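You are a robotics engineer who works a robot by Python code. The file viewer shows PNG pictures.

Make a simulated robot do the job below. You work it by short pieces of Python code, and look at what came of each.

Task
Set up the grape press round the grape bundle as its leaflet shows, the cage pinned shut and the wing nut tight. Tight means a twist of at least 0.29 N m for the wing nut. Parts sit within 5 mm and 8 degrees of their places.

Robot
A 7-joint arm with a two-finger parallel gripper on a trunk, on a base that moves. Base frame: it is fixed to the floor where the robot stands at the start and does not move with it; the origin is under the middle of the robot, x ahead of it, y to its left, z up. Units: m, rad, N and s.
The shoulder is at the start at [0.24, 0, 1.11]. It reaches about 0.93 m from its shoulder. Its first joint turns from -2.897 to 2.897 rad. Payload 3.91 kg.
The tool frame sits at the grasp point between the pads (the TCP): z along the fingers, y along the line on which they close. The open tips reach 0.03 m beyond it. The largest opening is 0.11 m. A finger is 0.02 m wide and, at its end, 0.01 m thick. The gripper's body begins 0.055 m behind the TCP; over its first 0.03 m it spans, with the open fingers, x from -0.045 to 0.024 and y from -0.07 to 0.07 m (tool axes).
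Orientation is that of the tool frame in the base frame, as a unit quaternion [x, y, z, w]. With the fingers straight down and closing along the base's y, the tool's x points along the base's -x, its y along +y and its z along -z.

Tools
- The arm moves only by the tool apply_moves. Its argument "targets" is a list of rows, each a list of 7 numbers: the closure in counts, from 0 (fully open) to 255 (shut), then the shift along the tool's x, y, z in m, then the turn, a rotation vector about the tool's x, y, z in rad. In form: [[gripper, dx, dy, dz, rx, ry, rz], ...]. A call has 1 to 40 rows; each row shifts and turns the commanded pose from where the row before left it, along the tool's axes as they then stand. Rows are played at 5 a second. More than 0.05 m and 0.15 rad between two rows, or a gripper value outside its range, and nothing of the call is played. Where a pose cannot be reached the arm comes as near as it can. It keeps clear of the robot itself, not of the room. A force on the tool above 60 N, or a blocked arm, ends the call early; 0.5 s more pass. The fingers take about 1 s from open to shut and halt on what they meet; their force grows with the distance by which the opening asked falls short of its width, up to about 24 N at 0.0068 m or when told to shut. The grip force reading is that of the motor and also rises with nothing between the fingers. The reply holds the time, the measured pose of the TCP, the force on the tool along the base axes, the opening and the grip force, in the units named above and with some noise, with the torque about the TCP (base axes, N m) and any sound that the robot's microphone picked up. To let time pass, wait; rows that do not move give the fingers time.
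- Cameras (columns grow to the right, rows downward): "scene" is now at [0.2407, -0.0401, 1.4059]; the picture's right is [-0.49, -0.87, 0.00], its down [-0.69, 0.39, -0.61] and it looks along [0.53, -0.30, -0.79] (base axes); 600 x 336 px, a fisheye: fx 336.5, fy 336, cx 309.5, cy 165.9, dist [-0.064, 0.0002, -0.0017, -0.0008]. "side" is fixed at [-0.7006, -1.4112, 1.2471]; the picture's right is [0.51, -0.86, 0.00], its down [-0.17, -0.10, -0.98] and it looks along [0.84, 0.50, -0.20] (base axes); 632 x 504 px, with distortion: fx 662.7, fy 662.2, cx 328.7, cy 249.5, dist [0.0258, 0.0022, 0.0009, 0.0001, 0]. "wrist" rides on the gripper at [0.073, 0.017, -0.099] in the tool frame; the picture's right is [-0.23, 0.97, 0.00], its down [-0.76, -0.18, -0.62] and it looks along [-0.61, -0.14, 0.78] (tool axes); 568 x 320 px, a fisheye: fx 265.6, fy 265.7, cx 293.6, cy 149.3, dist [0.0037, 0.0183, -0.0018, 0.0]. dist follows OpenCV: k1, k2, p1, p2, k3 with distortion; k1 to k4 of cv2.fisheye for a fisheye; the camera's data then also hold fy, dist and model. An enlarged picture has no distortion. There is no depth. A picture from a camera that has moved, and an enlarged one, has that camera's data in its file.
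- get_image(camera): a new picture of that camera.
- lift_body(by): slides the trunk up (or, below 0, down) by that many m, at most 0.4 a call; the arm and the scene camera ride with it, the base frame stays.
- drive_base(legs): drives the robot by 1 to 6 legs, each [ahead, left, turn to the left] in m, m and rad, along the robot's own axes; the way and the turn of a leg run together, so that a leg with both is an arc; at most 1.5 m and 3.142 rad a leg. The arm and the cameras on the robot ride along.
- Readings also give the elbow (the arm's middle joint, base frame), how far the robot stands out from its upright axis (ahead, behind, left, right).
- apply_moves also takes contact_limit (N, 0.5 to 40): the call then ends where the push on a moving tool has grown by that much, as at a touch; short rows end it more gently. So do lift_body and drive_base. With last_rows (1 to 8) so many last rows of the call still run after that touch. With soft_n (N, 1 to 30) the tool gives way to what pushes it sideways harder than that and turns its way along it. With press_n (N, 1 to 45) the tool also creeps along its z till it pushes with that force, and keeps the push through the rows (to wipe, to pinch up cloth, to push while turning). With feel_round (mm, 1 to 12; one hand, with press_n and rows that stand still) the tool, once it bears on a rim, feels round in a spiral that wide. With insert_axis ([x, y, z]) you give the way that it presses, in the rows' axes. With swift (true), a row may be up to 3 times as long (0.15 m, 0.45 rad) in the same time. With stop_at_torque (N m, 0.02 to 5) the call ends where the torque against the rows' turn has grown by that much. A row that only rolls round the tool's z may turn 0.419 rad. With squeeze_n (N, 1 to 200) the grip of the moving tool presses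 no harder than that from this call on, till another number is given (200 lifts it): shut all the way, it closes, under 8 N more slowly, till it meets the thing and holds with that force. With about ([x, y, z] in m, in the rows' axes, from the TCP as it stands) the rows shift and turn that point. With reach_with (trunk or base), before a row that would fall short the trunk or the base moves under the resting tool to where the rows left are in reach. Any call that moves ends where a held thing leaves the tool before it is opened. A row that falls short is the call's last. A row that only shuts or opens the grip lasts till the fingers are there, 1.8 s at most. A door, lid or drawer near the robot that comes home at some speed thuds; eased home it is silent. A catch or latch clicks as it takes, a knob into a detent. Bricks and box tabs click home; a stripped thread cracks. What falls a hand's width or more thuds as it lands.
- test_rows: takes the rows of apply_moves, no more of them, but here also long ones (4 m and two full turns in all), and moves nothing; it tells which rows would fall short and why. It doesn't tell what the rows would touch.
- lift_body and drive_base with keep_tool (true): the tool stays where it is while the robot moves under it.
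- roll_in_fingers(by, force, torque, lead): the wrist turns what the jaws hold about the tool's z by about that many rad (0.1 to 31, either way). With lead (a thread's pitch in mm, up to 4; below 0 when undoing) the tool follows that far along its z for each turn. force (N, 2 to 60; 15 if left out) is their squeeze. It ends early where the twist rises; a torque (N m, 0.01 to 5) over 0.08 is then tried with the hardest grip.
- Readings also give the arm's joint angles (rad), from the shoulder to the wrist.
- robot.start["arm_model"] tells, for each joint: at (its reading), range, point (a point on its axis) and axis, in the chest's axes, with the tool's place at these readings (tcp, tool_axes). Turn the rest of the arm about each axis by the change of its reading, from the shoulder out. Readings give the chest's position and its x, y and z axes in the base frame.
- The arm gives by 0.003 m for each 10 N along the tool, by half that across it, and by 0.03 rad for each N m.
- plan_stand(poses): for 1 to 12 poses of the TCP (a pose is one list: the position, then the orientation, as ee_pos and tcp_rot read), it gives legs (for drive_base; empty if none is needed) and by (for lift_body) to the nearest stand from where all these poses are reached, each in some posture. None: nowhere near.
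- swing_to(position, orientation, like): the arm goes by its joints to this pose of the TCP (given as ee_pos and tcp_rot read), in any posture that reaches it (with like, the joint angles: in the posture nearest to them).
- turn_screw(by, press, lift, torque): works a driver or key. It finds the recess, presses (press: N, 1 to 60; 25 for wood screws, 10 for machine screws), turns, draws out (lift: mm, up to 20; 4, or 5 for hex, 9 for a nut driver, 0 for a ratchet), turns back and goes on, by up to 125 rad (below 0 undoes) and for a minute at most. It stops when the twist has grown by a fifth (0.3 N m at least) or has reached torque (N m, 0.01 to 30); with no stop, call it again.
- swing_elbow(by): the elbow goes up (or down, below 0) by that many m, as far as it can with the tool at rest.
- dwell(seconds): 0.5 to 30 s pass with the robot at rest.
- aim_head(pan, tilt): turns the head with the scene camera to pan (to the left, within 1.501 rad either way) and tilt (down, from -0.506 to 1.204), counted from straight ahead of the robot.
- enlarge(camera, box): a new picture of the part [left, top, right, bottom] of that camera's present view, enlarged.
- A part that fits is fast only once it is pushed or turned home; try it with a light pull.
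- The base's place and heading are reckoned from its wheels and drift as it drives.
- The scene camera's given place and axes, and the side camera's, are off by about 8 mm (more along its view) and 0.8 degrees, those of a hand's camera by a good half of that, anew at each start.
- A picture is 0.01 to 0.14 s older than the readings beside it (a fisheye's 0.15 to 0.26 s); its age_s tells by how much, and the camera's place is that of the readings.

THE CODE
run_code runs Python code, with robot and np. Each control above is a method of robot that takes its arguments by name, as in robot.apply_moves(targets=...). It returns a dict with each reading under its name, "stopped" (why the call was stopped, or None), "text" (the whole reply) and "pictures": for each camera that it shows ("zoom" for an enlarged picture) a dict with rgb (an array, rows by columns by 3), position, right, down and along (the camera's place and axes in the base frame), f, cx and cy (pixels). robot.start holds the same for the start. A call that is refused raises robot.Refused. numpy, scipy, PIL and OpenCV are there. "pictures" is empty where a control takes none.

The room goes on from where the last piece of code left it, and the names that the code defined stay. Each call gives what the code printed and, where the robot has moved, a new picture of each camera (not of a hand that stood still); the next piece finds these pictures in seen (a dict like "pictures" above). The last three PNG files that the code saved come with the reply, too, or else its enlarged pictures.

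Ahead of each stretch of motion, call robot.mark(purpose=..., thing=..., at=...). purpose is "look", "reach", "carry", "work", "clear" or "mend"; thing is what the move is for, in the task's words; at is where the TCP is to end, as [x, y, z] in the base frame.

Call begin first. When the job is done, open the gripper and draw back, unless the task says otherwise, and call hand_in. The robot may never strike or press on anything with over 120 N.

Request:
begin()

```text
The code runs in /workdir/runs/start0.
time_s: 0.0
ee_pos: [0.1945, -0.4438, 1.1035]
tcp_rot: [-0.001, 1.0, 0.0, 0.0]
wrist_force: [0.7, 0.1, 0.1]
wrist_torque: [0.01, 0.01, 0.0]
gripper_width: 0.1099
grasp_force: 0.1
joint angles: [0.677, 1.89, 1.279, 1.855, 1.176, 1.745, 0.529]
elbow: [0.4828, -0.237, 1.2309]
trunk travel left (down, up): [-0.625, 0.057]
robot x, y, heading: [-0.0001, 0.0004, 0.008]
stands out: [0.55, 0.34, 0.34, 0.514]
chest position: [0.1401, 0.0001, 1.1097]
chest axes: [[1.0, 0.0, 0.0], [0.0, 1.0, 0.0], [0.0, 0.0, 1.0]]
head pan, tilt: [-0.515, 0.913]
at 0 s; pictures: scene, wrist, side
```

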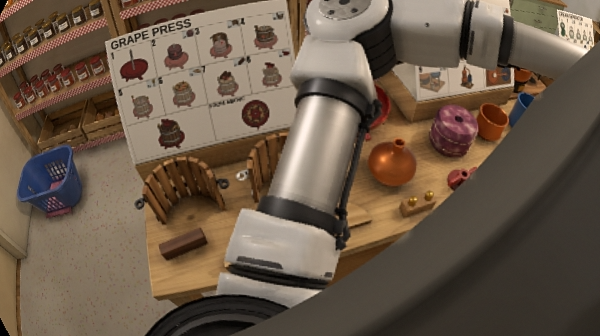

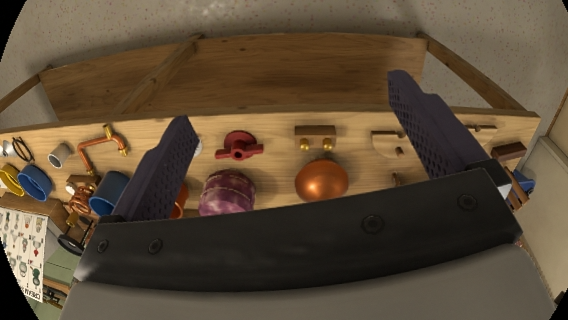

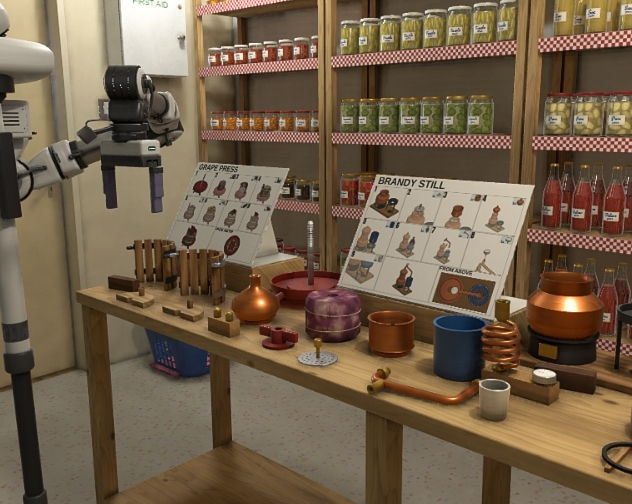

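```python
from PIL import Image
import json
print(robot.start.keys())
print(robot.start['arm_model'])
def save(p,name,s=1):
    im=Image.fromarray(p['rgb'].astype(np.uint8))
    if s!=1: im=im.resize((int(im.width*s),int(im.height*s)),Image.LANCZOS)
    im.save(name)
def zoom(cam,box,name):
    r=robot.enlarge(camera=cam,box=box)
    p=r['pictures']['zoom']; save(p,name); return p
p=zoom('scene',[100,0,310,170],'a.png')
print({k:v for k,v in p.items() if k!='rgb'}, p['rgb'].shape)
zoom('side',[90,150,400,380],'b.png')
```

```text
dict_keys(['stopped', 'text', 'time_s', 'ee_pos', 'tcp_rot', 'wrist_force', 'wrist_torque', 'gripper_width', 'grasp_force', 'joint angles', 'elbow', 'trunk travel left (down, up)', 'robot x, y, heading', 'stands out', 'chest position', 'chest axes', 'head pan, tilt', 'pictures', 'arm_model'])
{'at': [0.67701, 1.89072, 1.27968, 1.85441, 1.17635, 1.74481, 0.52849], 'range': [[-2.86234, 2.86234], [-1.15192, 2.16421], [-2.56563, 2.56563], [0.03491, 2.56563], [-2.86234, 2.86234], [-2.00713, 2.00713], [-3.00197, 3.00197]], 'point': [[0.1, 0.0, 0.1], [0.1, 0.0, 0.0], [0.1799, -0.0642, 0.034], [0.3427, -0.2384, 0.1229], [0.2631, -0.3225, 0.1562], [0.0549, -0.444, 0.1987], [0.0548, -0.444, 0.1287]], 'axis': [[0.0, 0.0, -1.0], [-0.6265, -0.7795, 0.0], [0.7399, -0.5947, 0.3146], [0.055, -0.4125, -0.9093], [-0.8508, -0.4961, 0.1736], [0.5037, -0.8639, -0.0003], [-0.0005, 0.0001, -1.0]], 'slides': [False, False, False, False, False, False, False], 'tcp': [0.0548, -0.444, -0.0063], 'tool_axes': [[-1.0, 0.0005, 0.0005], [0.0005, 1.0, 0.0001], [-0.0005, 0.0001, -1.0]]}
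{'position': array([ 0.2407, -0.0401,  1.4059]), 'right': array([-0.4932, -0.8699,  0.    ]), 'down': array([-0.6881,  0.3901, -0.6119]), 'along': array([ 0.5323, -0.3018, -0.791 ]), 'f': 696.2, 'cx': 598.6, 'cy': 532.2, 'age_s': 0.163} (600, 600, 3)
at 0 s; pictures: a.png, b.png
```

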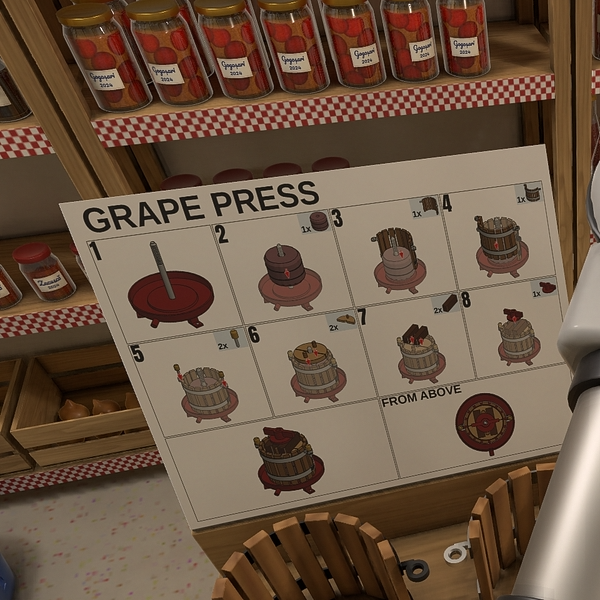

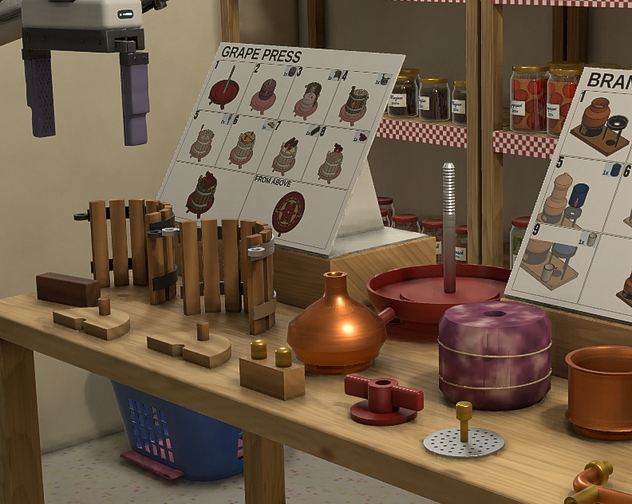

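```python
zoom('scene',[112,35,205,128],'a.png')
zoom('scene',[200,15,295,105],'b.png')
zoom('scene',[135,85,295,160],'c.png')
```

```text
at 0 s; pictures: a.png, b.png, c.png
```

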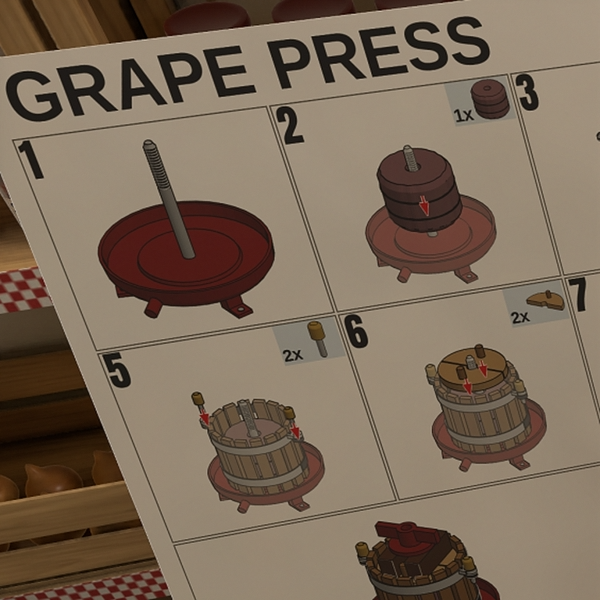

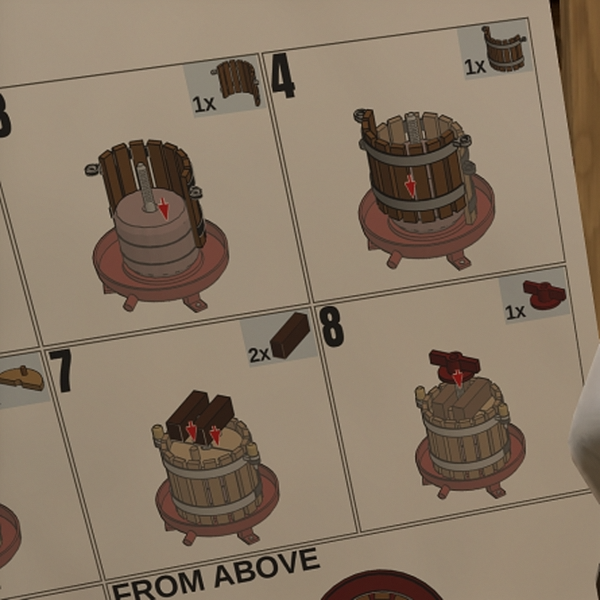

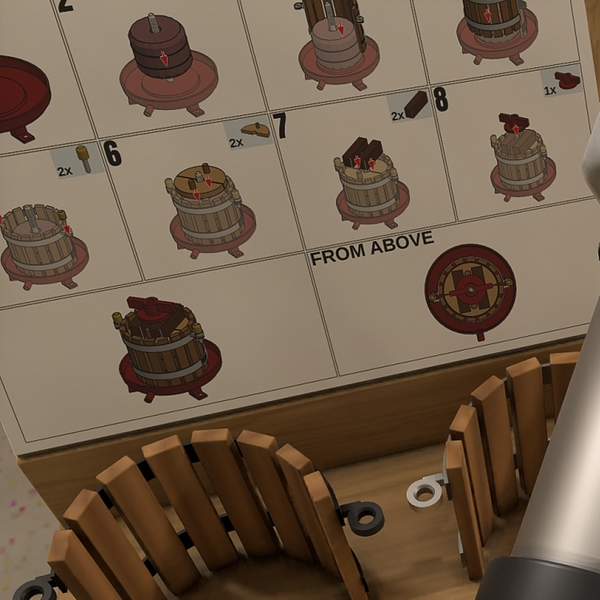

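```python
zoom('scene',[233,93,278,138],'a.png')
zoom('scene',[203,22,283,62],'b.png')
zoom('scene',[150,110,195,155],'c.png')
```

```text
at 0 s; pictures: a.png, b.png, c.png
```

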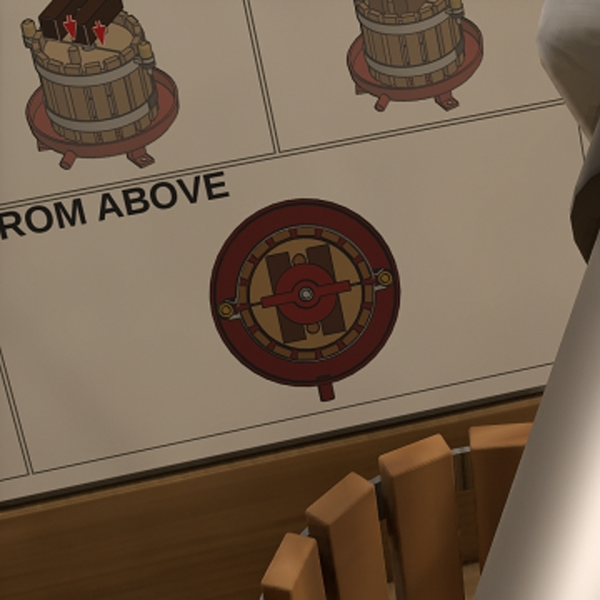

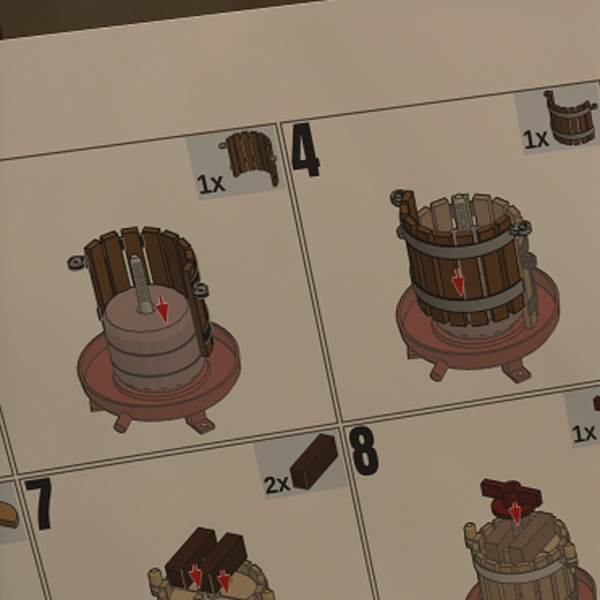

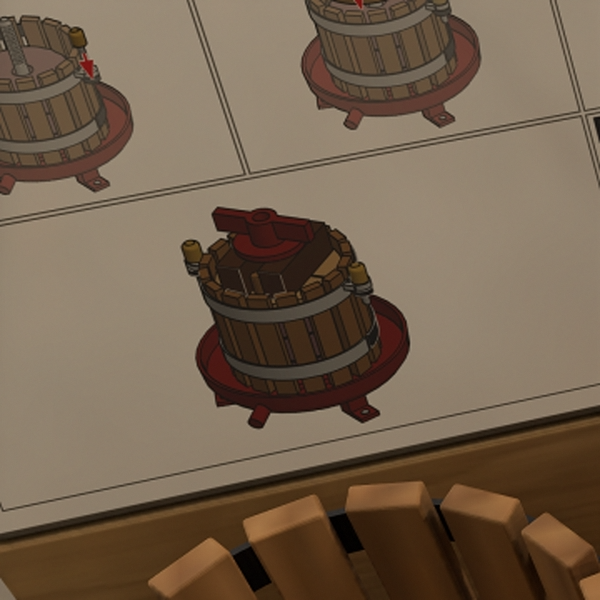

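```python
zoom('scene',[200,23,240,63],'a.png')
zoom('scene',[245,16,285,56],'b.png')
zoom('scene',[163,72,203,112],'c.png')
```

```text
at 0 s; pictures: a.png, b.png, c.png
```

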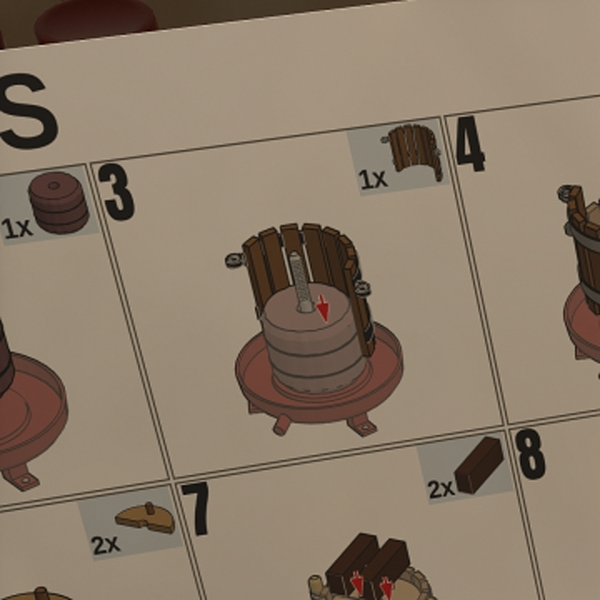

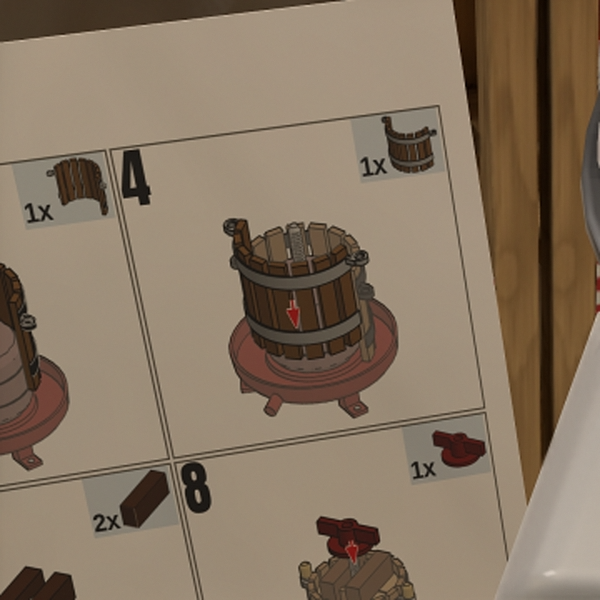

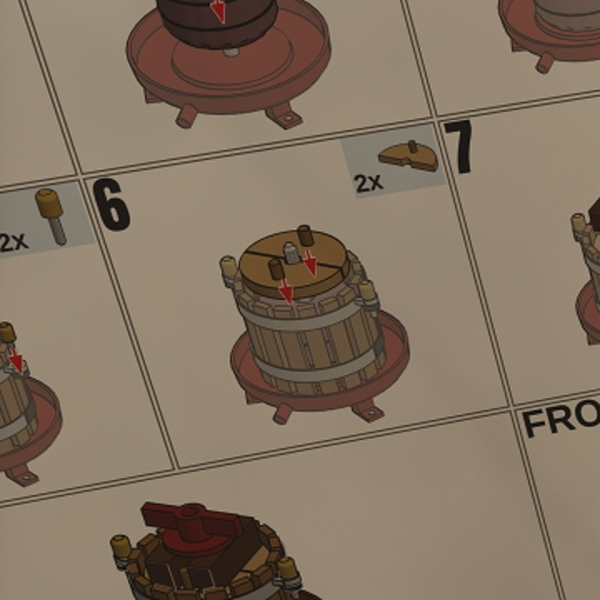

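```python
zoom('side',[100,225,230,330],'a.png')
zoom('side',[200,215,380,370],'b.png')
zoom('side',[420,260,632,460],'c.png')
```

```text
at 0 s; pictures: a.png, b.png, c.png
```

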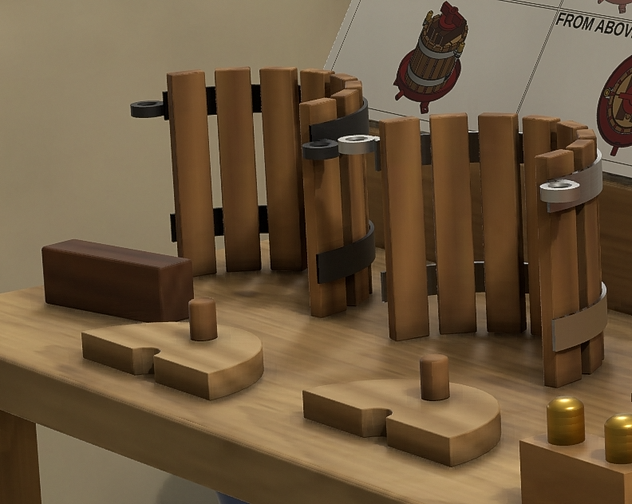

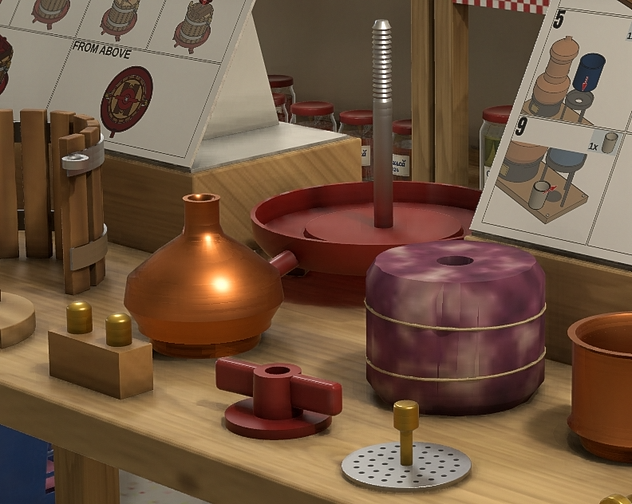

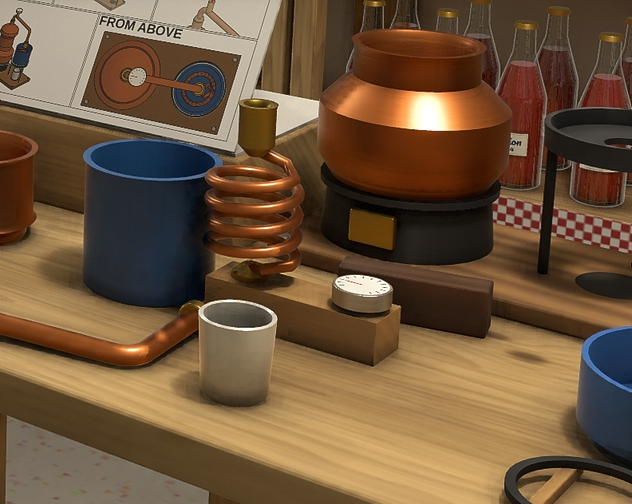

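```python
import cv2
from scipy.spatial.transform import Rotation as Rot
for c,p in robot.start['pictures'].items():
    print(c,{k:v for k,v in p.items() if k!='rgb'})
def ray(p,u,v):
    if 'dist' in p and p['dist'] is not None:
        K=np.array([[p['f'],0,p['cx']],[0,p.get('fy',p['f']),p['cy']],[0,0,1.]])
        pt=np.array([[[u,v]]],float)
        if 'fish' in str(p.get('model','')):
            n=cv2.fisheye.undistortPoints(pt,K,np.array(p['dist'],float))[0,0]
        else:
            n=cv2.undistortPoints(pt,K,np.array(p['dist'],float))[0,0]
    else:
        n=[(u-p['cx'])/p['f'],(v-p['cy'])/p['f']]
    d=np.array(p['right'])*n[0]+np.array(p['down'])*n[1]+np.array(p['along'])
    return np.array(p['position'],float),d/np.linalg.norm(d)
def proj(p,X):
    X=np.atleast_2d(np.array(X,float))-np.array(p['position'])
    C=np.stack([X@np.array(p['right']),X@np.array(p['down']),X@np.array(p['along'])],1)
    if 'dist' in p and p['dist'] is not None:
        K=np.array([[p['f'],0,p['cx']],[0,p.get('fy',p['f']),p['cy']],[0,0,1.]])
        if 'fish' in str(p.get('model','')):
            return cv2.fisheye.projectPoints(C[None],np.zeros(3),np.zeros(3),K,np.array(p['dist'],float))[0][0]
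        return cv2.projectPoints(C,np.zeros(3),np.zeros(3),K,np.array(p['dist'],float))[0][:,0]
    return np.stack([p['cx']+p['f']*C[:,0]/C[:,2],p['cy']+p['f']*C[:,1]/C[:,2]],1)
def onz(p,u,v,z):
    o,d=ray(p,u,v); return o+d*(z-o[2])/d[2]
def tri(*obs):
    A=np.zeros((3,3));b=np.zeros(3);R=[]
    for p,u,v in obs:
        o,d=ray(p,u,v);M=np.eye(3)-np.outer(d,d);A+=M;b+=M@o;R.append((o,M))
    X=np.linalg.solve(A,b)
    return X,[round(float(np.linalg.norm(M@(X-o))),4) for o,M in R]
np.set_printoptions(precision=4,suppress=True,linewidth=160)
sc1=zoom('scene',[355,80,505,230],'a.png')
w1=zoom('wrist',[190,90,360,230],'b.png')
sd1=zoom('side',[200,215,380,370],'c.png')
```

```text
scene {'position': array([ 0.2407, -0.0401,  1.4059]), 'right': array([-0.4932, -0.8699,  0.    ]), 'down': array([-0.6881,  0.3901, -0.6119]), 'along': array([ 0.5323, -0.3018, -0.791 ]), 'f': 336.5, 'cx': 309.5, 'cy': 165.9, 'fy': 336.0, 'dist': array([-0.064 ,  0.0002, -0.0017, -0.0008]), 'model': 'fisheye', 'age_s': 0.163}
wrist {'position': array([ 0.1218, -0.4268,  1.2021]), 'right': array([2.274e-01, 9.738e-01, 4.000e-04]), 'down': array([ 0.7615, -0.1781,  0.6231]), 'along': array([ 0.607 , -0.1414, -0.7821]), 'f': 265.6, 'cx': 293.6, 'cy': 149.3, 'fy': 265.7, 'dist': array([ 0.0037,  0.0183, -0.0018,  0.    ]), 'model': 'fisheye', 'age_s': 0.224}
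side {'position': array([-0.7006, -1.4112,  1.2471]), 'right': array([ 0.5091, -0.8607,  0.    ]), 'down': array([-0.1736, -0.1027, -0.9795]), 'along': array([ 0.843 ,  0.4987, -0.2017]), 'f': 662.7, 'cx': 328.7, 'cy': 249.5, 'fy': 662.2, 'dist': array([0.0258, 0.0022, 0.0009, 0.0001, 0.    ]), 'model': 'radial', 'age_s': 0.118}
at 0 s; pictures: a.png, b.png, c.png
```

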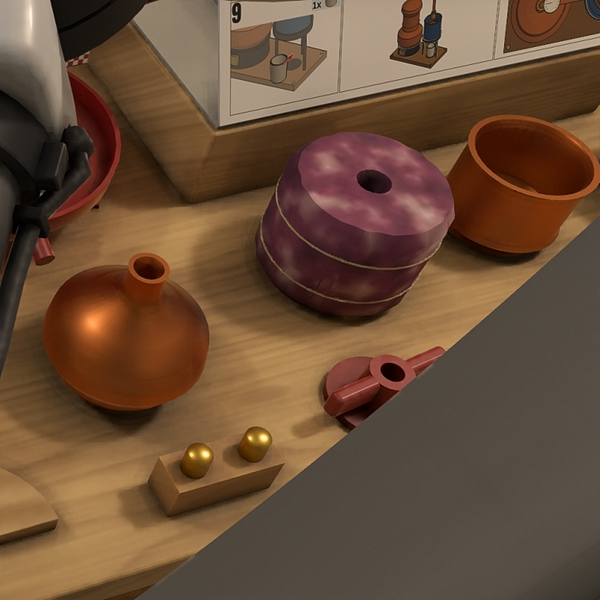

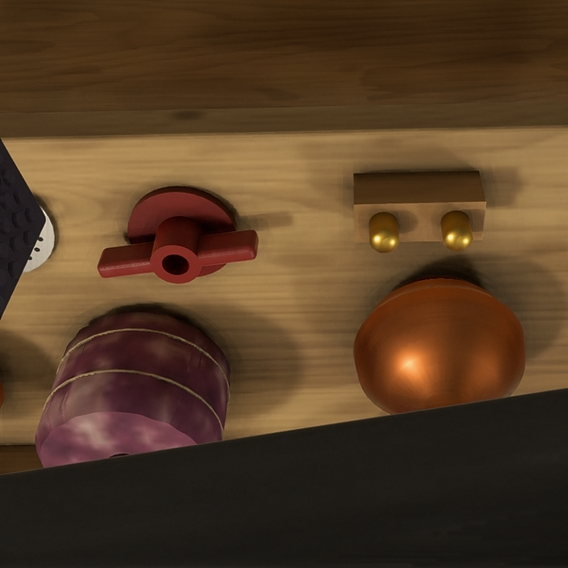

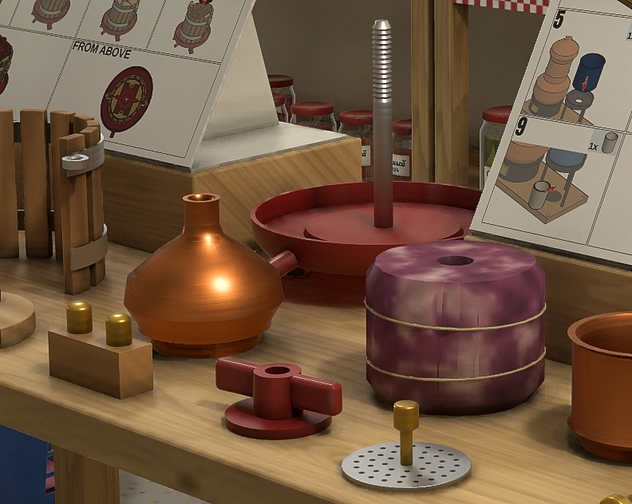

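```python
print('bundle hole',tri((sc1,374,181),(sd1,455,261)))
print('nut hole',tri((sc1,393,372),(sd1,277,369),(w1,175,264)))
print('nut hole sc-w',tri((sc1,393,372),(w1,175,264)))
print('nut hole sc-sd',tri((sc1,393,372),(sd1,277,369)))
print('nut hole w-sd',tri((sd1,277,369),(w1,175,264)))
print('pinL',tri((sc1,198,454),(sd1,79,305),(w1,458,238)))
print('pinR',tri((sc1,257,438),(sd1,118,317),(w1,384,239)))
print('copper top',tri((sc1,149,267),(sd1,201,197)))
print('holder corner top near right',tri((sc1,284,464),(sd1,119,352),(w1,354,203)))
print('holder corner bottom near right',tri((sc1,270,486),(sd1,119,397),(w1,354,173)))
print('holder corner bottom near left',tri((sc1,168,517),(sd1,51,373),(w1,480,171)))
print('spout',tri((sc1,43,258),(sd1,275,268)))
```

```text
bundle hole (array([ 0.5616, -0.6758,  0.8404]), [0.0007, 0.0007])
nut hole (array([ 0.4401, -0.6113,  0.7823]), [0.0076, 0.0039, 0.0087])
nut hole sc-w (array([ 0.4547, -0.6302,  0.7555]), [0.0012, 0.0012])
nut hole sc-sd (array([ 0.4447, -0.6043,  0.7822]), [0.0004, 0.0004])
nut hole w-sd (array([ 0.43  , -0.6152,  0.7887]), [0.001, 0.001])
pinL (array([ 0.4518, -0.429 ,  0.7957]), [0.0049, 0.0035, 0.0062])
pinR (array([ 0.4416, -0.4732,  0.7961]), [0.0056, 0.0038, 0.007])
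copper top (array([ 0.5641, -0.4548,  0.8594]), [0.0024, 0.0024])
holder corner top near right (array([ 0.4229, -0.4881,  0.7778]), [0.0057, 0.0037, 0.007])
holder corner bottom near right (array([ 0.4224, -0.488 ,  0.7457]), [0.0063, 0.0037, 0.0072])
holder corner bottom near left (array([ 0.4407, -0.4085,  0.7442]), [0.0045, 0.0028, 0.0057])
spout (array([ 0.6627, -0.4509,  0.7786]), [0.001, 0.001])
at 0 s; pictures: none, as the robot has not moved
```

```python
P0=robot.start['pictures']
def ortho(p,x0,x1,y0,y1,z,res=0.001,grid=0.05):
    xs=np.arange(x1,x0,-res);ys=np.arange(y1,y0,-res)
    X,Y=np.meshgrid(xs,ys,indexing='ij')
    W=np.stack([X.ravel(),Y.ravel(),np.full(X.size,z)],1)
    uv=proj(p,W).reshape(X.shape+(2,)).astype(np.float32)
    im=cv2.remap(p['rgb'].astype(np.uint8),uv[...,0],uv[...,1],cv2.INTER_CUBIC)
    if grid:
        for x in np.arange(np.ceil(x0/grid)*grid,x1,grid):
            r=int(round((x1-x)/res));cv2.line(im,(0,r),(10,r),(255,255,0),1);cv2.putText(im,'%.2f'%x,(12,r+4),0,0.35,(255,255,0),1)
        for y in np.arange(np.ceil(y0/grid)*grid,y1,grid):
            c=int(round((y1-y)/res));cv2.line(im,(c,0),(c,10),(255,255,0),1);cv2.putText(im,'%.2f'%y,(c-15,22),0,0.35,(255,255,0),1)
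    return im
Image.fromarray(ortho(P0['side'],0.2,1.1,-1.4,0.3,0.747,0.0015,0.1)).save('a.png')
Image.fromarray(ortho(P0['scene'],0.2,1.1,-1.4,0.3,0.747,0.0015,0.1)).save('b.png')
Image.fromarray(ortho(P0['wrist'],0.2,1.1,-1.4,0.3,0.747,0.0015,0.1)).save('c.png')
```

```text
at 0 s; pictures: a.png, b.png, c.png
```

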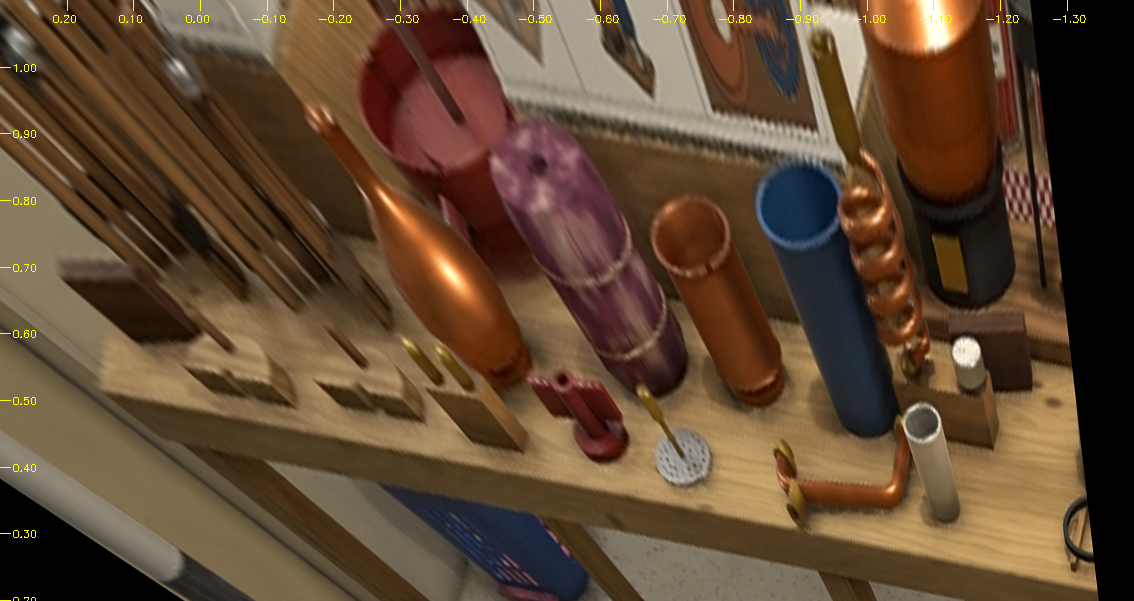

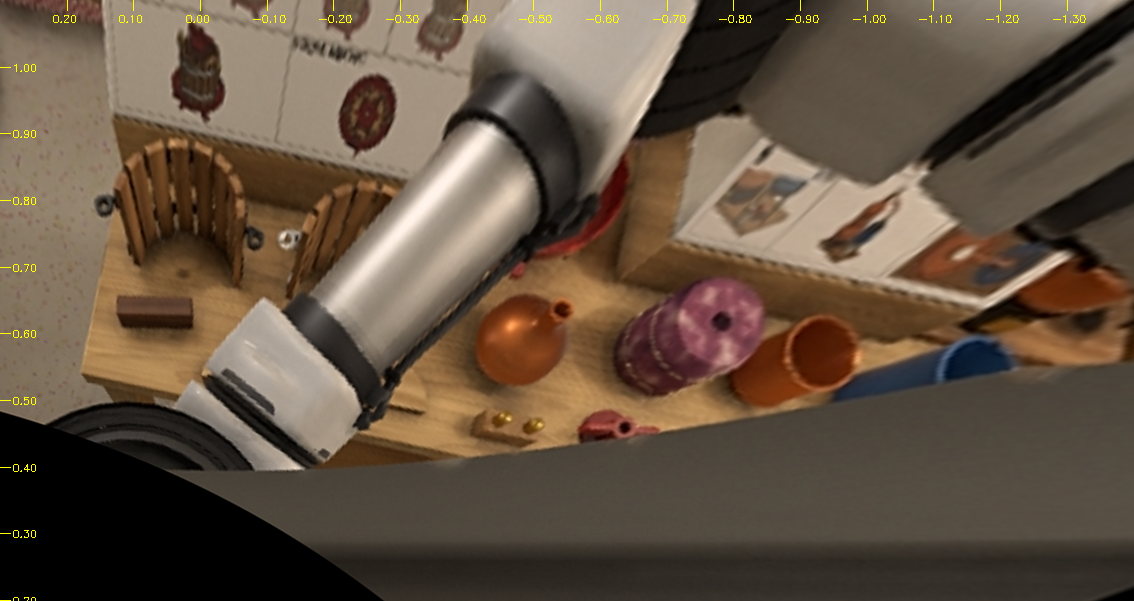

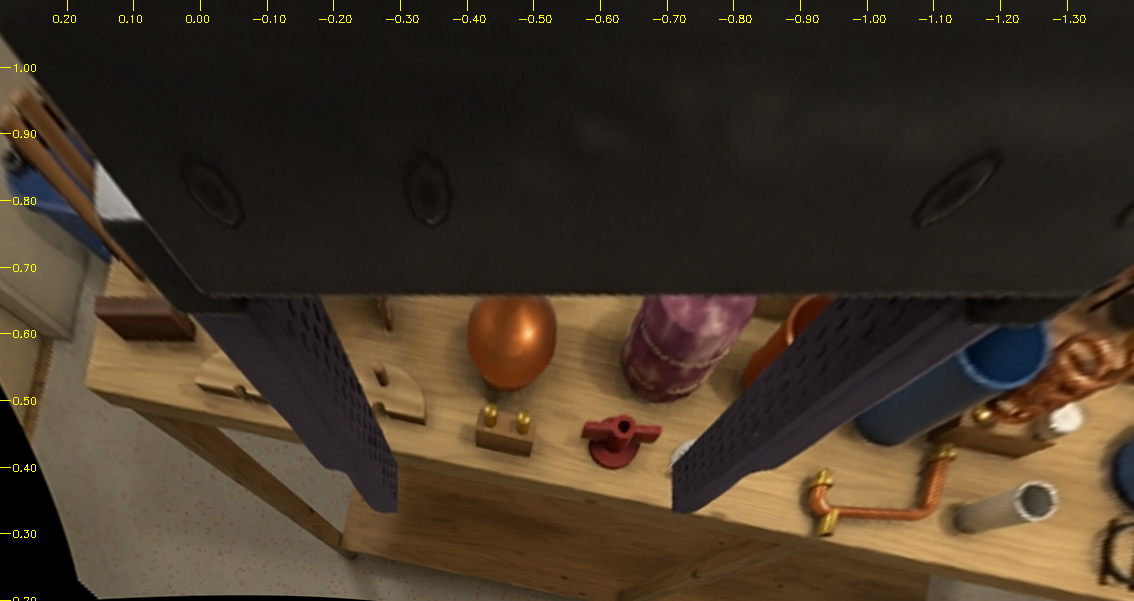

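```python
def onvert(p,u,v,xy):
    # point of ray nearest the vertical line through xy; returns z and lateral offset (right +)
    o,d=ray(p,u,v); h=np.array(xy)-o[:2]; dh=d[:2]/np.linalg.norm(d[:2])
    t=(h@dh)/np.linalg.norm(d[:2]); X=o+t*d
    return round(X[2],4), round(float((X[:2]-xy)@np.array([dh[1],-dh[0]])),4)
B=np.array([0.5616,-0.6758])
print('bundle',onvert(sd1,365,330,B),onvert(sd1,547,330,B),onvert(sd1,455,261,B),onvert(sd1,437,261,B),onvert(sd1,474,261,B))
for dd in [0.0,0.02,0.04,0.06,0.08,0.1]:
    o,d=ray(sd1,384,225)
    X=onz(sd1,384,225,0.745+dd);print(dd,X)
for u,v in [(120,140),(100,195),(85,90),(65,222)]:
    print([onz(sc1,u,v,z) for z in (0.79,0.80)])
sd2=zoom('side',[260,205,365,310],'a.png')
sc2=zoom('scene',[125,130,245,250],'b.png')
sd3=zoom('side',[100,225,230,330],'c.png')
```

```text
bundle (np.float64(0.7901), -0.0638) (np.float64(0.7904), 0.0646) (np.float64(0.8398), -0.0004) (np.float64(0.8398), -0.013) (np.float64(0.8398), 0.0129)
0.0 [ 0.9281 -0.386   0.745 ]
0.02 [ 0.8633 -0.4268  0.765 ]
0.04 [ 0.7984 -0.4676  0.785 ]
0.06 [ 0.7335 -0.5085  0.805 ]
0.08 [ 0.6686 -0.5493  0.825 ]
0.1 [ 0.6038 -0.5901  0.845 ]
[array([ 0.7348, -0.5819,  0.79  ]), array([ 0.7268, -0.5731,  0.8   ])]
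[array([ 0.6898, -0.5258,  0.79  ]), array([ 0.6825, -0.5179,  0.8   ])]
[array([ 0.8031, -0.5962,  0.79  ]), array([ 0.794 , -0.5872,  0.8   ])]
[array([ 0.6791, -0.4825,  0.79  ]), array([ 0.6719, -0.4753,  0.8   ])]
at 0 s; pictures: a.png, b.png, c.png
```

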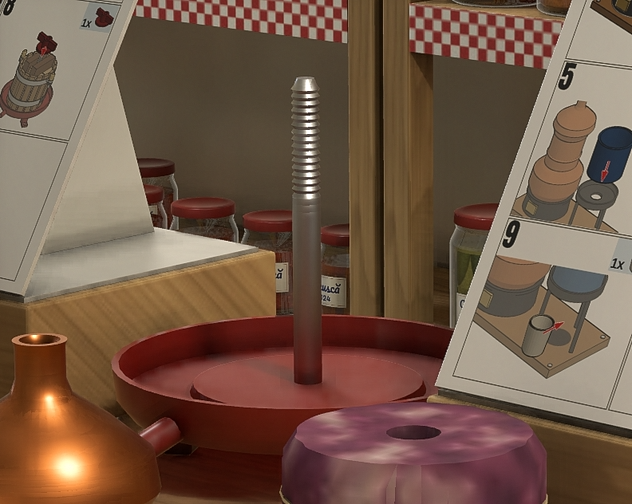

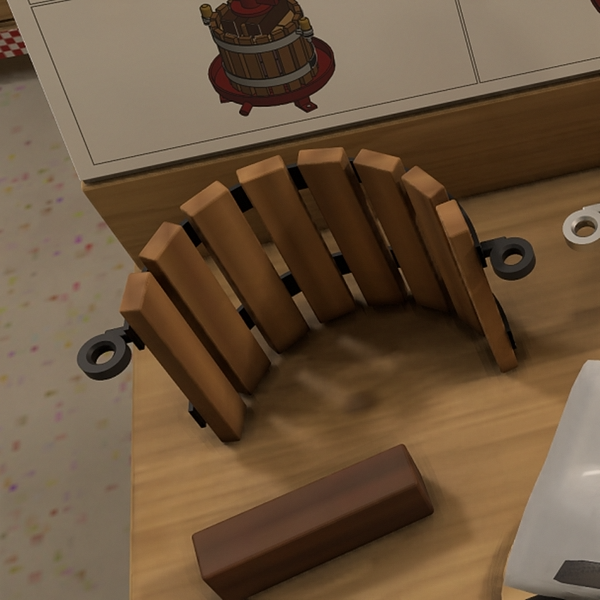

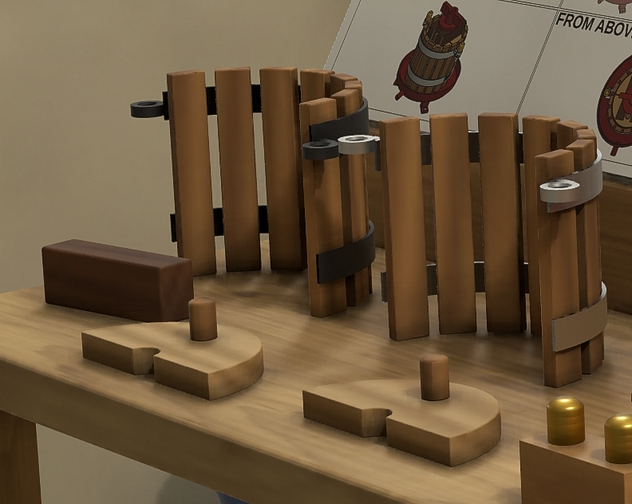

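```python
sd4=zoom('side',[290,275,380,355],'a.png')
sc4=zoom('scene',[420,95,490,165],'b.png')
w4=zoom('wrist',[190,155,270,225],'c.png')
for p in (sd4,sc4,w4): print(p['f'],p['cx'],p['cy'])
```

```text
4181.4 276.0 -161.2
2148.8 -737.4 565.8
1702.4 719.4 2.7
at 0 s; pictures: a.png, b.png, c.png
```

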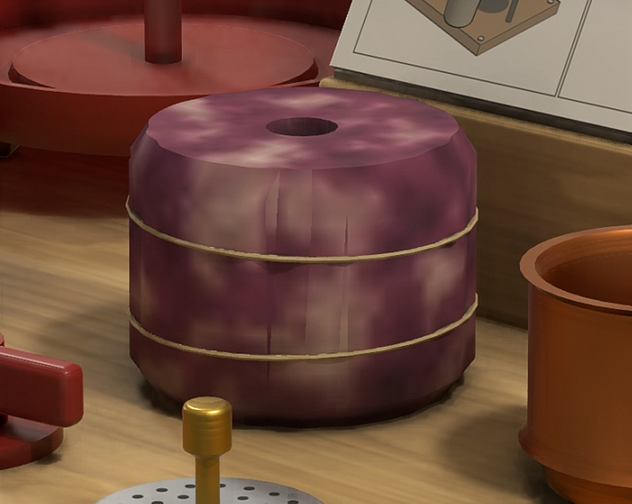

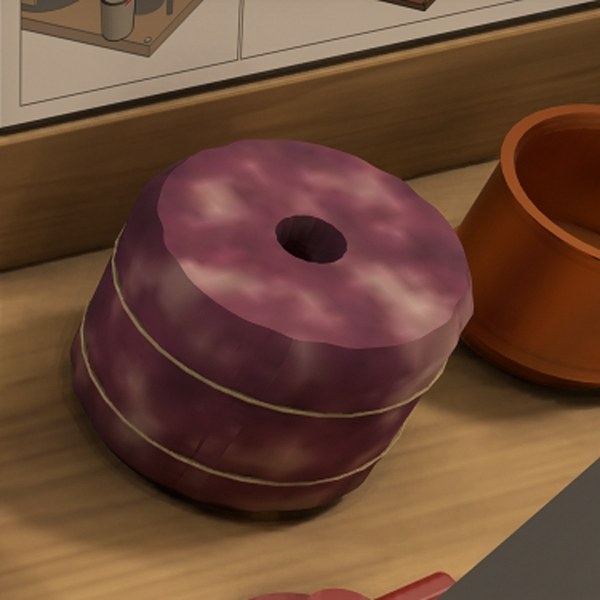

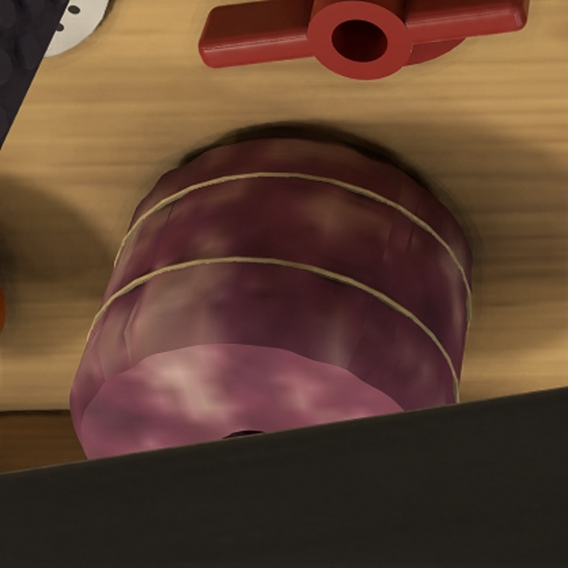

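```python
def fitc(P):
    P=np.array(P)[:,:2];A=np.c_[2*P,np.ones(len(P))];s=np.linalg.lstsq(A,(P**2).sum(1),rcond=None)[0]
    r=np.sqrt(s[2]+s[0]**2+s[1]**2);return s[:2],round(r,4),np.round(np.linalg.norm(P-s[:2],axis=1)-r,4)
print('top',fitc([onz(sc4,u,v,0.84) for u,v in [(160,200),(200,150),(270,140),(350,156),(430,205),(470,275),(455,320),(380,348),(290,334),(200,283)]]))
print('hole',fitc([onz(sc4,u,v,0.84) for u,v in [(276,232),(300,215),(335,225),(347,246),(325,263),(290,254)]]))
print('side',onvert(sd4,129,280,B),onvert(sd4,476,280,B),onvert(sd4,266,127,B),onvert(sd4,338,127,B))
# black cage eyes
print('eyeL',tri((sc2,104,355),(sd3,147,104)))
print('eyeR',tri((sc2,513,257),(sd3,320,145)))
print('silver eyeL',tri((sc2,585,226),(sd3,357,140)))
print('stave top L',tri((sc2,135,290),(sd3,186,71)))
print('stave top R',tri((sc2,452,218),(sd3,318,101)))
print('stave bot R',tri((sc2,503,371),(sd3,319,317)))
print('stave bot L',tri((sc2,226,441),(sd3,186,277)))
print('block',tri((sc2,192,536),(sd3,66,240)),tri((sc2,203,577),(sd3,42,247)),tri((sc2,403,444),(sd3,192,259)),tri((sc2,420,482),(sd3,162,267)))
S=np.array([0.775,-0.482])
print('spindle',onvert(sd2,305,77,S),onvert(sd2,308,380,S),onvert(sd2,293,280,S),onvert(sd2,320,280,S),onvert(sd2,306,200,S))
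print('platform',onvert(sd2,191,385,S),onvert(sd2,425,380,S),'rim',onvert(sd2,111,365,S))
```

```text
top (array([ 0.5616, -0.6775]), np.float64(0.0558), array([ 0.0006,  0.0021,  0.0001, -0.0012, -0.0019,  0.0003,  0.002 ,  0.001 , -0.0014, -0.0018]))
hole (array([ 0.562 , -0.6773]), np.float64(0.0131), array([-0.0002, -0.0001,  0.0003, -0.0003, -0.    ,  0.0003]))
side (np.float64(0.7828), -0.0633) (np.float64(0.783), 0.0631) (np.float64(0.8398), -0.0133) (np.float64(0.8399), 0.0127)
eyeL (array([0.6997, 0.1166, 0.8498]), [0.0041, 0.0041])
eyeR (array([ 0.6554, -0.0746,  0.8524]), [0.0038, 0.0038])
silver eyeL (array([ 0.6481, -0.112 ,  0.8613]), [0.0043, 0.0043])
stave top L (array([0.7101, 0.0907, 0.8724]), [0.0046, 0.0046])
stave top R (array([ 0.6758, -0.055 ,  0.8739]), [0.0042, 0.0042])
stave bot R (array([ 0.6707, -0.0498,  0.7388]), [0.0023, 0.0023])
stave bot L (array([0.7055, 0.0992, 0.7365]), [0.0026, 0.0026])
block (array([0.632 , 0.1197, 0.7749]), [0.005, 0.005]) (array([0.6101, 0.1191, 0.7743]), [0.0031, 0.0031]) (array([0.6302, 0.0116, 0.7763]), [0.003, 0.003]) (array([0.6052, 0.0106, 0.7768]), [0.0028, 0.0028])
spindle (np.float64(0.9654), -0.0008) (np.float64(0.792), -0.0001) (np.float64(0.8501), -0.0082) (np.float64(0.85), 0.007) (np.float64(0.8958), -0.0006)
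platform (np.float64(0.7902), -0.0661) (np.float64(0.7922), 0.0661) rim (np.float64(0.8034), -0.1109)
at 0 s; pictures: none, as the robot has not moved
```

```python
g1=zoom('side',[75,95,205,220],'a.png')
g2=zoom('wrist',[360,50,530,200],'b.png')
g3=zoom('wrist',[90,95,240,235],'c.png')
```

```text
at 0 s; pictures: a.png, b.png, c.png
```

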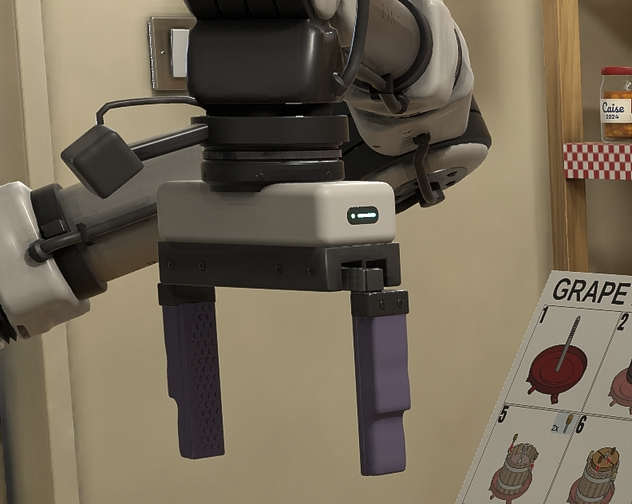

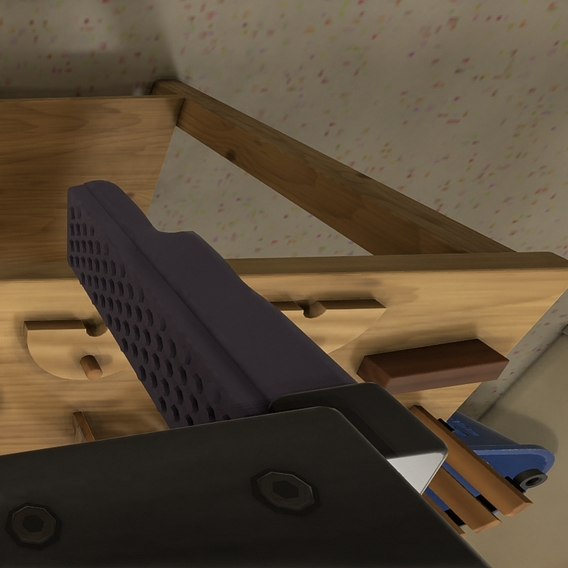

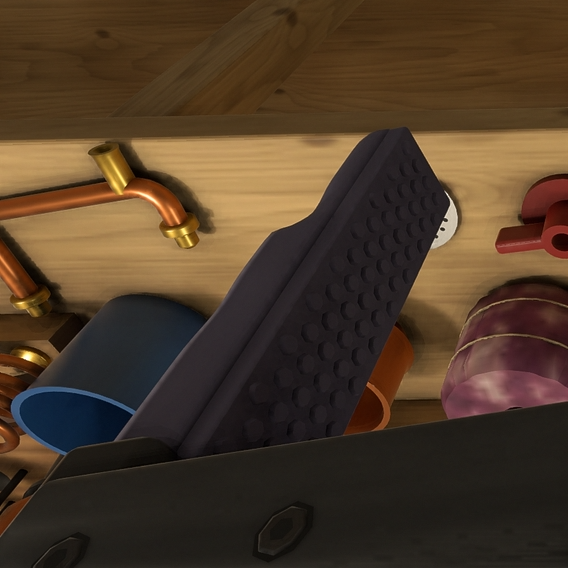

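```python
AM=robot.start['arm_model']
def fk(q,full=False):
    R=np.eye(3);t=np.zeros(3);pts=[]
    for i in range(7):
        a=np.array(AM['axis'][i]);a=a/np.linalg.norm(a);p=np.array(AM['point'][i])
        pts.append(R@p+t)
        Ri=Rot.from_rotvec(a*(q[i]-AM['at'][i])).as_matrix()
        t=R@(p-Ri@p)+t;R=R@Ri
    T=R@np.array(AM['tcp'])+t;A=R@np.array(AM['tool_axes']).T
    return (T,A,pts) if full else (T,A)
def down(yaw):
    # tool pointing down, tool +x (camera side) toward base heading yaw
    x=np.array([np.cos(yaw),np.sin(yaw),0]);z=np.array([0,0,-1.]);return np.stack([x,np.cross(z,x),z],1)
def quat(R): return Rot.from_matrix(R).as_quat().tolist()
psi=-0.2
poses=[[0.52,-0.67,0.82]+quat(down(psi)),[0.735,-0.47,1.04]+quat(down(psi)),[0.85,-0.5,0.92]+quat(down(psi+np.pi/2)),[0.85,-0.5,1.1]+quat(down(psi+np.pi/2)),
 [0.751,0.004,0.88]+quat(down(psi+np.pi/2)),[0.45,-0.43,0.81]+quat(down(psi+np.pi)),[0.51,-0.26,0.8]+quat(down(psi+np.pi)),[0.62,0.065,0.79]+quat(down(psi+np.pi/2))]
r=robot.plan_stand(poses=poses);print(r['text'])
r=robot.plan_stand(poses=poses+[[0.53,-1.19,0.79]+quat(down(psi+np.pi/2))]);print(r['text'])
r=robot.plan_stand(poses=[poses[1],[0.8,-0.49,1.0]+quat(down(psi+np.pi)),[0.44,-0.61,0.79]+quat(down(psi+np.pi)),[0.53,-1.19,0.79]+quat(down(psi+np.pi/2))]);print(r['text'])
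```

```text
legs: [[0.0, -0.225, 0.0], [0.0, 0.0, -0.262]]
by: 0.0
legs: None
by: None
legs: [[-0.075, -0.675, 0.0]]
by: 0.0
at 0 s; pictures: scene, wrist, side
```

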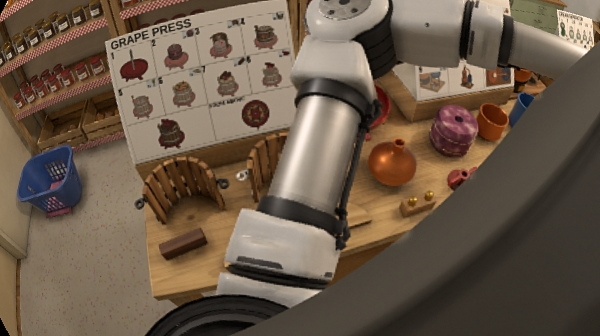

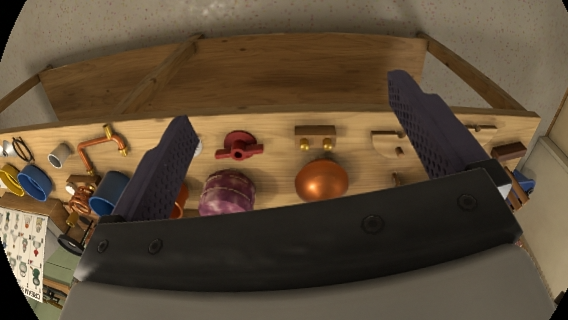

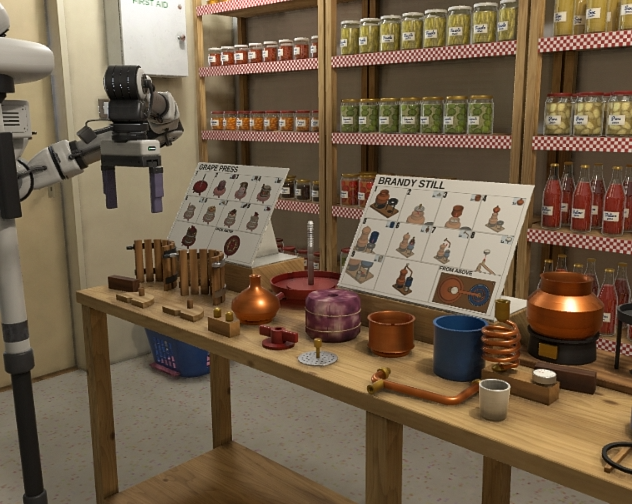

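```python
from scipy.optimize import least_squares
RG=np.array(AM['range'])
def ik(p,R,q0,chest,w=0.02):
    def f(q):
        T,A=fk(q);return np.r_[(T+chest-p)*10,Rot.from_matrix(A@R.T).as_rotvec()*2,(q-q0)*w]
    s=least_squares(f,np.clip(q0,RG[:,0]+1e-3,RG[:,1]-1e-3),bounds=(RG[:,0],RG[:,1]));return s.x,np.linalg.norm(s.fun[:6])
def simpath(wps,q,chest):
    for (p0,y0),(p1,y1,) in zip([w[:2] for w in wps[:-1]],[w[:2] for w in wps[1:]]):
        for s in np.linspace(0,1,7)[1:]:
            p=np.array(p0)*(1-s)+np.array(p1)*s;q,e=ik(p,down(y0*(1-s)+y1*s),q,chest)
        print(np.round(p,2),round(y1,2),np.round(q,2),round(e,3),'elbow',np.round(fk(q,True)[2][3]+chest,2))
    return q
q0=np.array(robot.start['joint angles'])
for bx,by in [(-0.05,-0.30)]:
    ch=np.array([0.14+bx,by,1.11])
    simpath([([0.1945+bx,-0.4438+by,1.1035],np.pi),([0.52,-0.67,0.82],psi),([0.735,-0.47,1.04],psi),([0.751,0.004,0.88],psi+np.pi/2),([0.85,-0.5,1.1],psi+np.pi/2),([0.7,-0.225,0.88],psi+np.pi/2),([0.7,-0.465,0.93],psi+1.5*np.pi),([0.45,-0.43,0.81],psi+np.pi),([0.51,-0.26,0.8],psi+np.pi),([0.62,0.065,0.79],psi+np.pi/2)],q0,ch)
```

```text
[ 0.52 -0.67  0.82] -0.2 [ 0.18  2.16  2.57  2.    2.86 -0.07  3.  ] 1.084 elbow [ 0.5  -0.38  1.29]
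[ 0.74 -0.47  1.04] -0.2 [-0.19  2.16  2.57  1.1   2.86 -1.38  3.  ] 1.652 elbow [ 0.5  -0.26  1.29]
[0.75 0.   0.88] 1.37 [-1.07  2.16  2.57  1.62  2.86 -0.37  2.81] 1.276 elbow [ 0.36 -0.03  1.29]
[ 0.85 -0.5   1.1 ] 1.37 [-0.16  2.16  2.57  0.91  2.86 -1.26  1.68] 1.482 elbow [ 0.5  -0.27  1.29]
[ 0.7  -0.22  0.88] 1.37 [-0.81  2.16  2.57  1.83  2.86 -0.33  2.51] 1.231 elbow [ 0.42 -0.09  1.29]
[ 0.7  -0.46  0.93] 4.51 [-0.31  2.16  2.57  1.62  2.86 -0.66 -1.18] 1.392 elbow [ 0.5  -0.22  1.29]
[ 0.45 -0.43  0.81] 2.94 [-0.52  2.03  2.15  2.46  1.7   0.86  1.49] 0.0 elbow [ 0.49 -0.16  1.25]
[ 0.51 -0.26  0.8 ] 2.94 [-0.95  2.14  2.29  2.36  1.6   0.69  2.13] 0.0 elbow [ 0.4  -0.06  1.28]
[0.62 0.06 0.79] 1.37 [-1.32  2.09  2.57  1.84  2.86 -0.09  3.  ] 1.182 elbow [0.29 0.01 1.26]
at 0 s; pictures: none, as the robot has not moved
```

```python
pi=np.pi
for bx,by in [(-0.05,-0.30)]:
    ch=np.array([0.14+bx,by,1.11])
    simpath([([0.1945+bx,-0.4438+by,1.1035],np.pi),([0.52,-0.67,0.82],psi+2*pi),([0.735,-0.47,1.04],psi+2*pi),([0.751,0.004,0.88],psi+1.5*pi),([0.85,-0.5,1.1],psi+1.5*pi),([0.7,-0.225,0.88],psi+2.5*pi),([0.7,-0.465,0.93],psi+1.5*np.pi),([0.45,-0.43,0.81],psi+np.pi),([0.51,-0.26,0.8],psi+np.pi),([0.62,0.065,0.79],psi+1.5*pi)],q0,ch)
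```

```text
[ 0.52 -0.67  0.82] 6.08 [-0.02  1.66  1.86  1.8   1.55  1.27 -1.56] 0.0 elbow [ 0.55 -0.33  1.13]
[ 0.74 -0.47  1.04] 6.08 [-0.44  1.89  1.58  1.45  1.26  1.61 -0.81] 0.0 elbow [ 0.51 -0.18  1.22]
[0.75 0.   0.88] 4.51 [-1.08  1.59  1.67  1.17  1.51  1.48  1.68] 0.0 elbow [0.39 0.   1.11]
[ 0.85 -0.5   1.1 ] 4.51 [0.05 1.86 1.61 0.47 1.4  1.81 1.23] 0.001 elbow [ 0.53 -0.35  1.21]
[ 0.7  -0.22  0.88] 7.65 [-0.96  1.85  1.89  1.75  1.33  1.22 -2.07] 0.0 elbow [ 0.42 -0.03  1.2 ]
[ 0.7  -0.46  0.93] 4.51 [-0.52  1.75  1.67  1.67  1.41  1.46  0.64] 0.0 elbow [ 0.52 -0.16  1.17]
[ 0.45 -0.43  0.81] 2.94 [-0.72  1.67  1.94  2.46  1.81  1.27  1.57] 0.0 elbow [ 0.48 -0.09  1.13]
[ 0.51 -0.26  0.8 ] 2.94 [-1.19  1.79  2.02  2.36  1.74  1.1   2.18] 0.0 elbow [0.35 0.02 1.17]
[0.62 0.06 0.79] 4.51 [-1.38  1.69  2.01  1.5   1.4   1.14  1.72] 0.0 elbow [0.29 0.05 1.14]
at 0 s; pictures: none, as the robot has not moved
```

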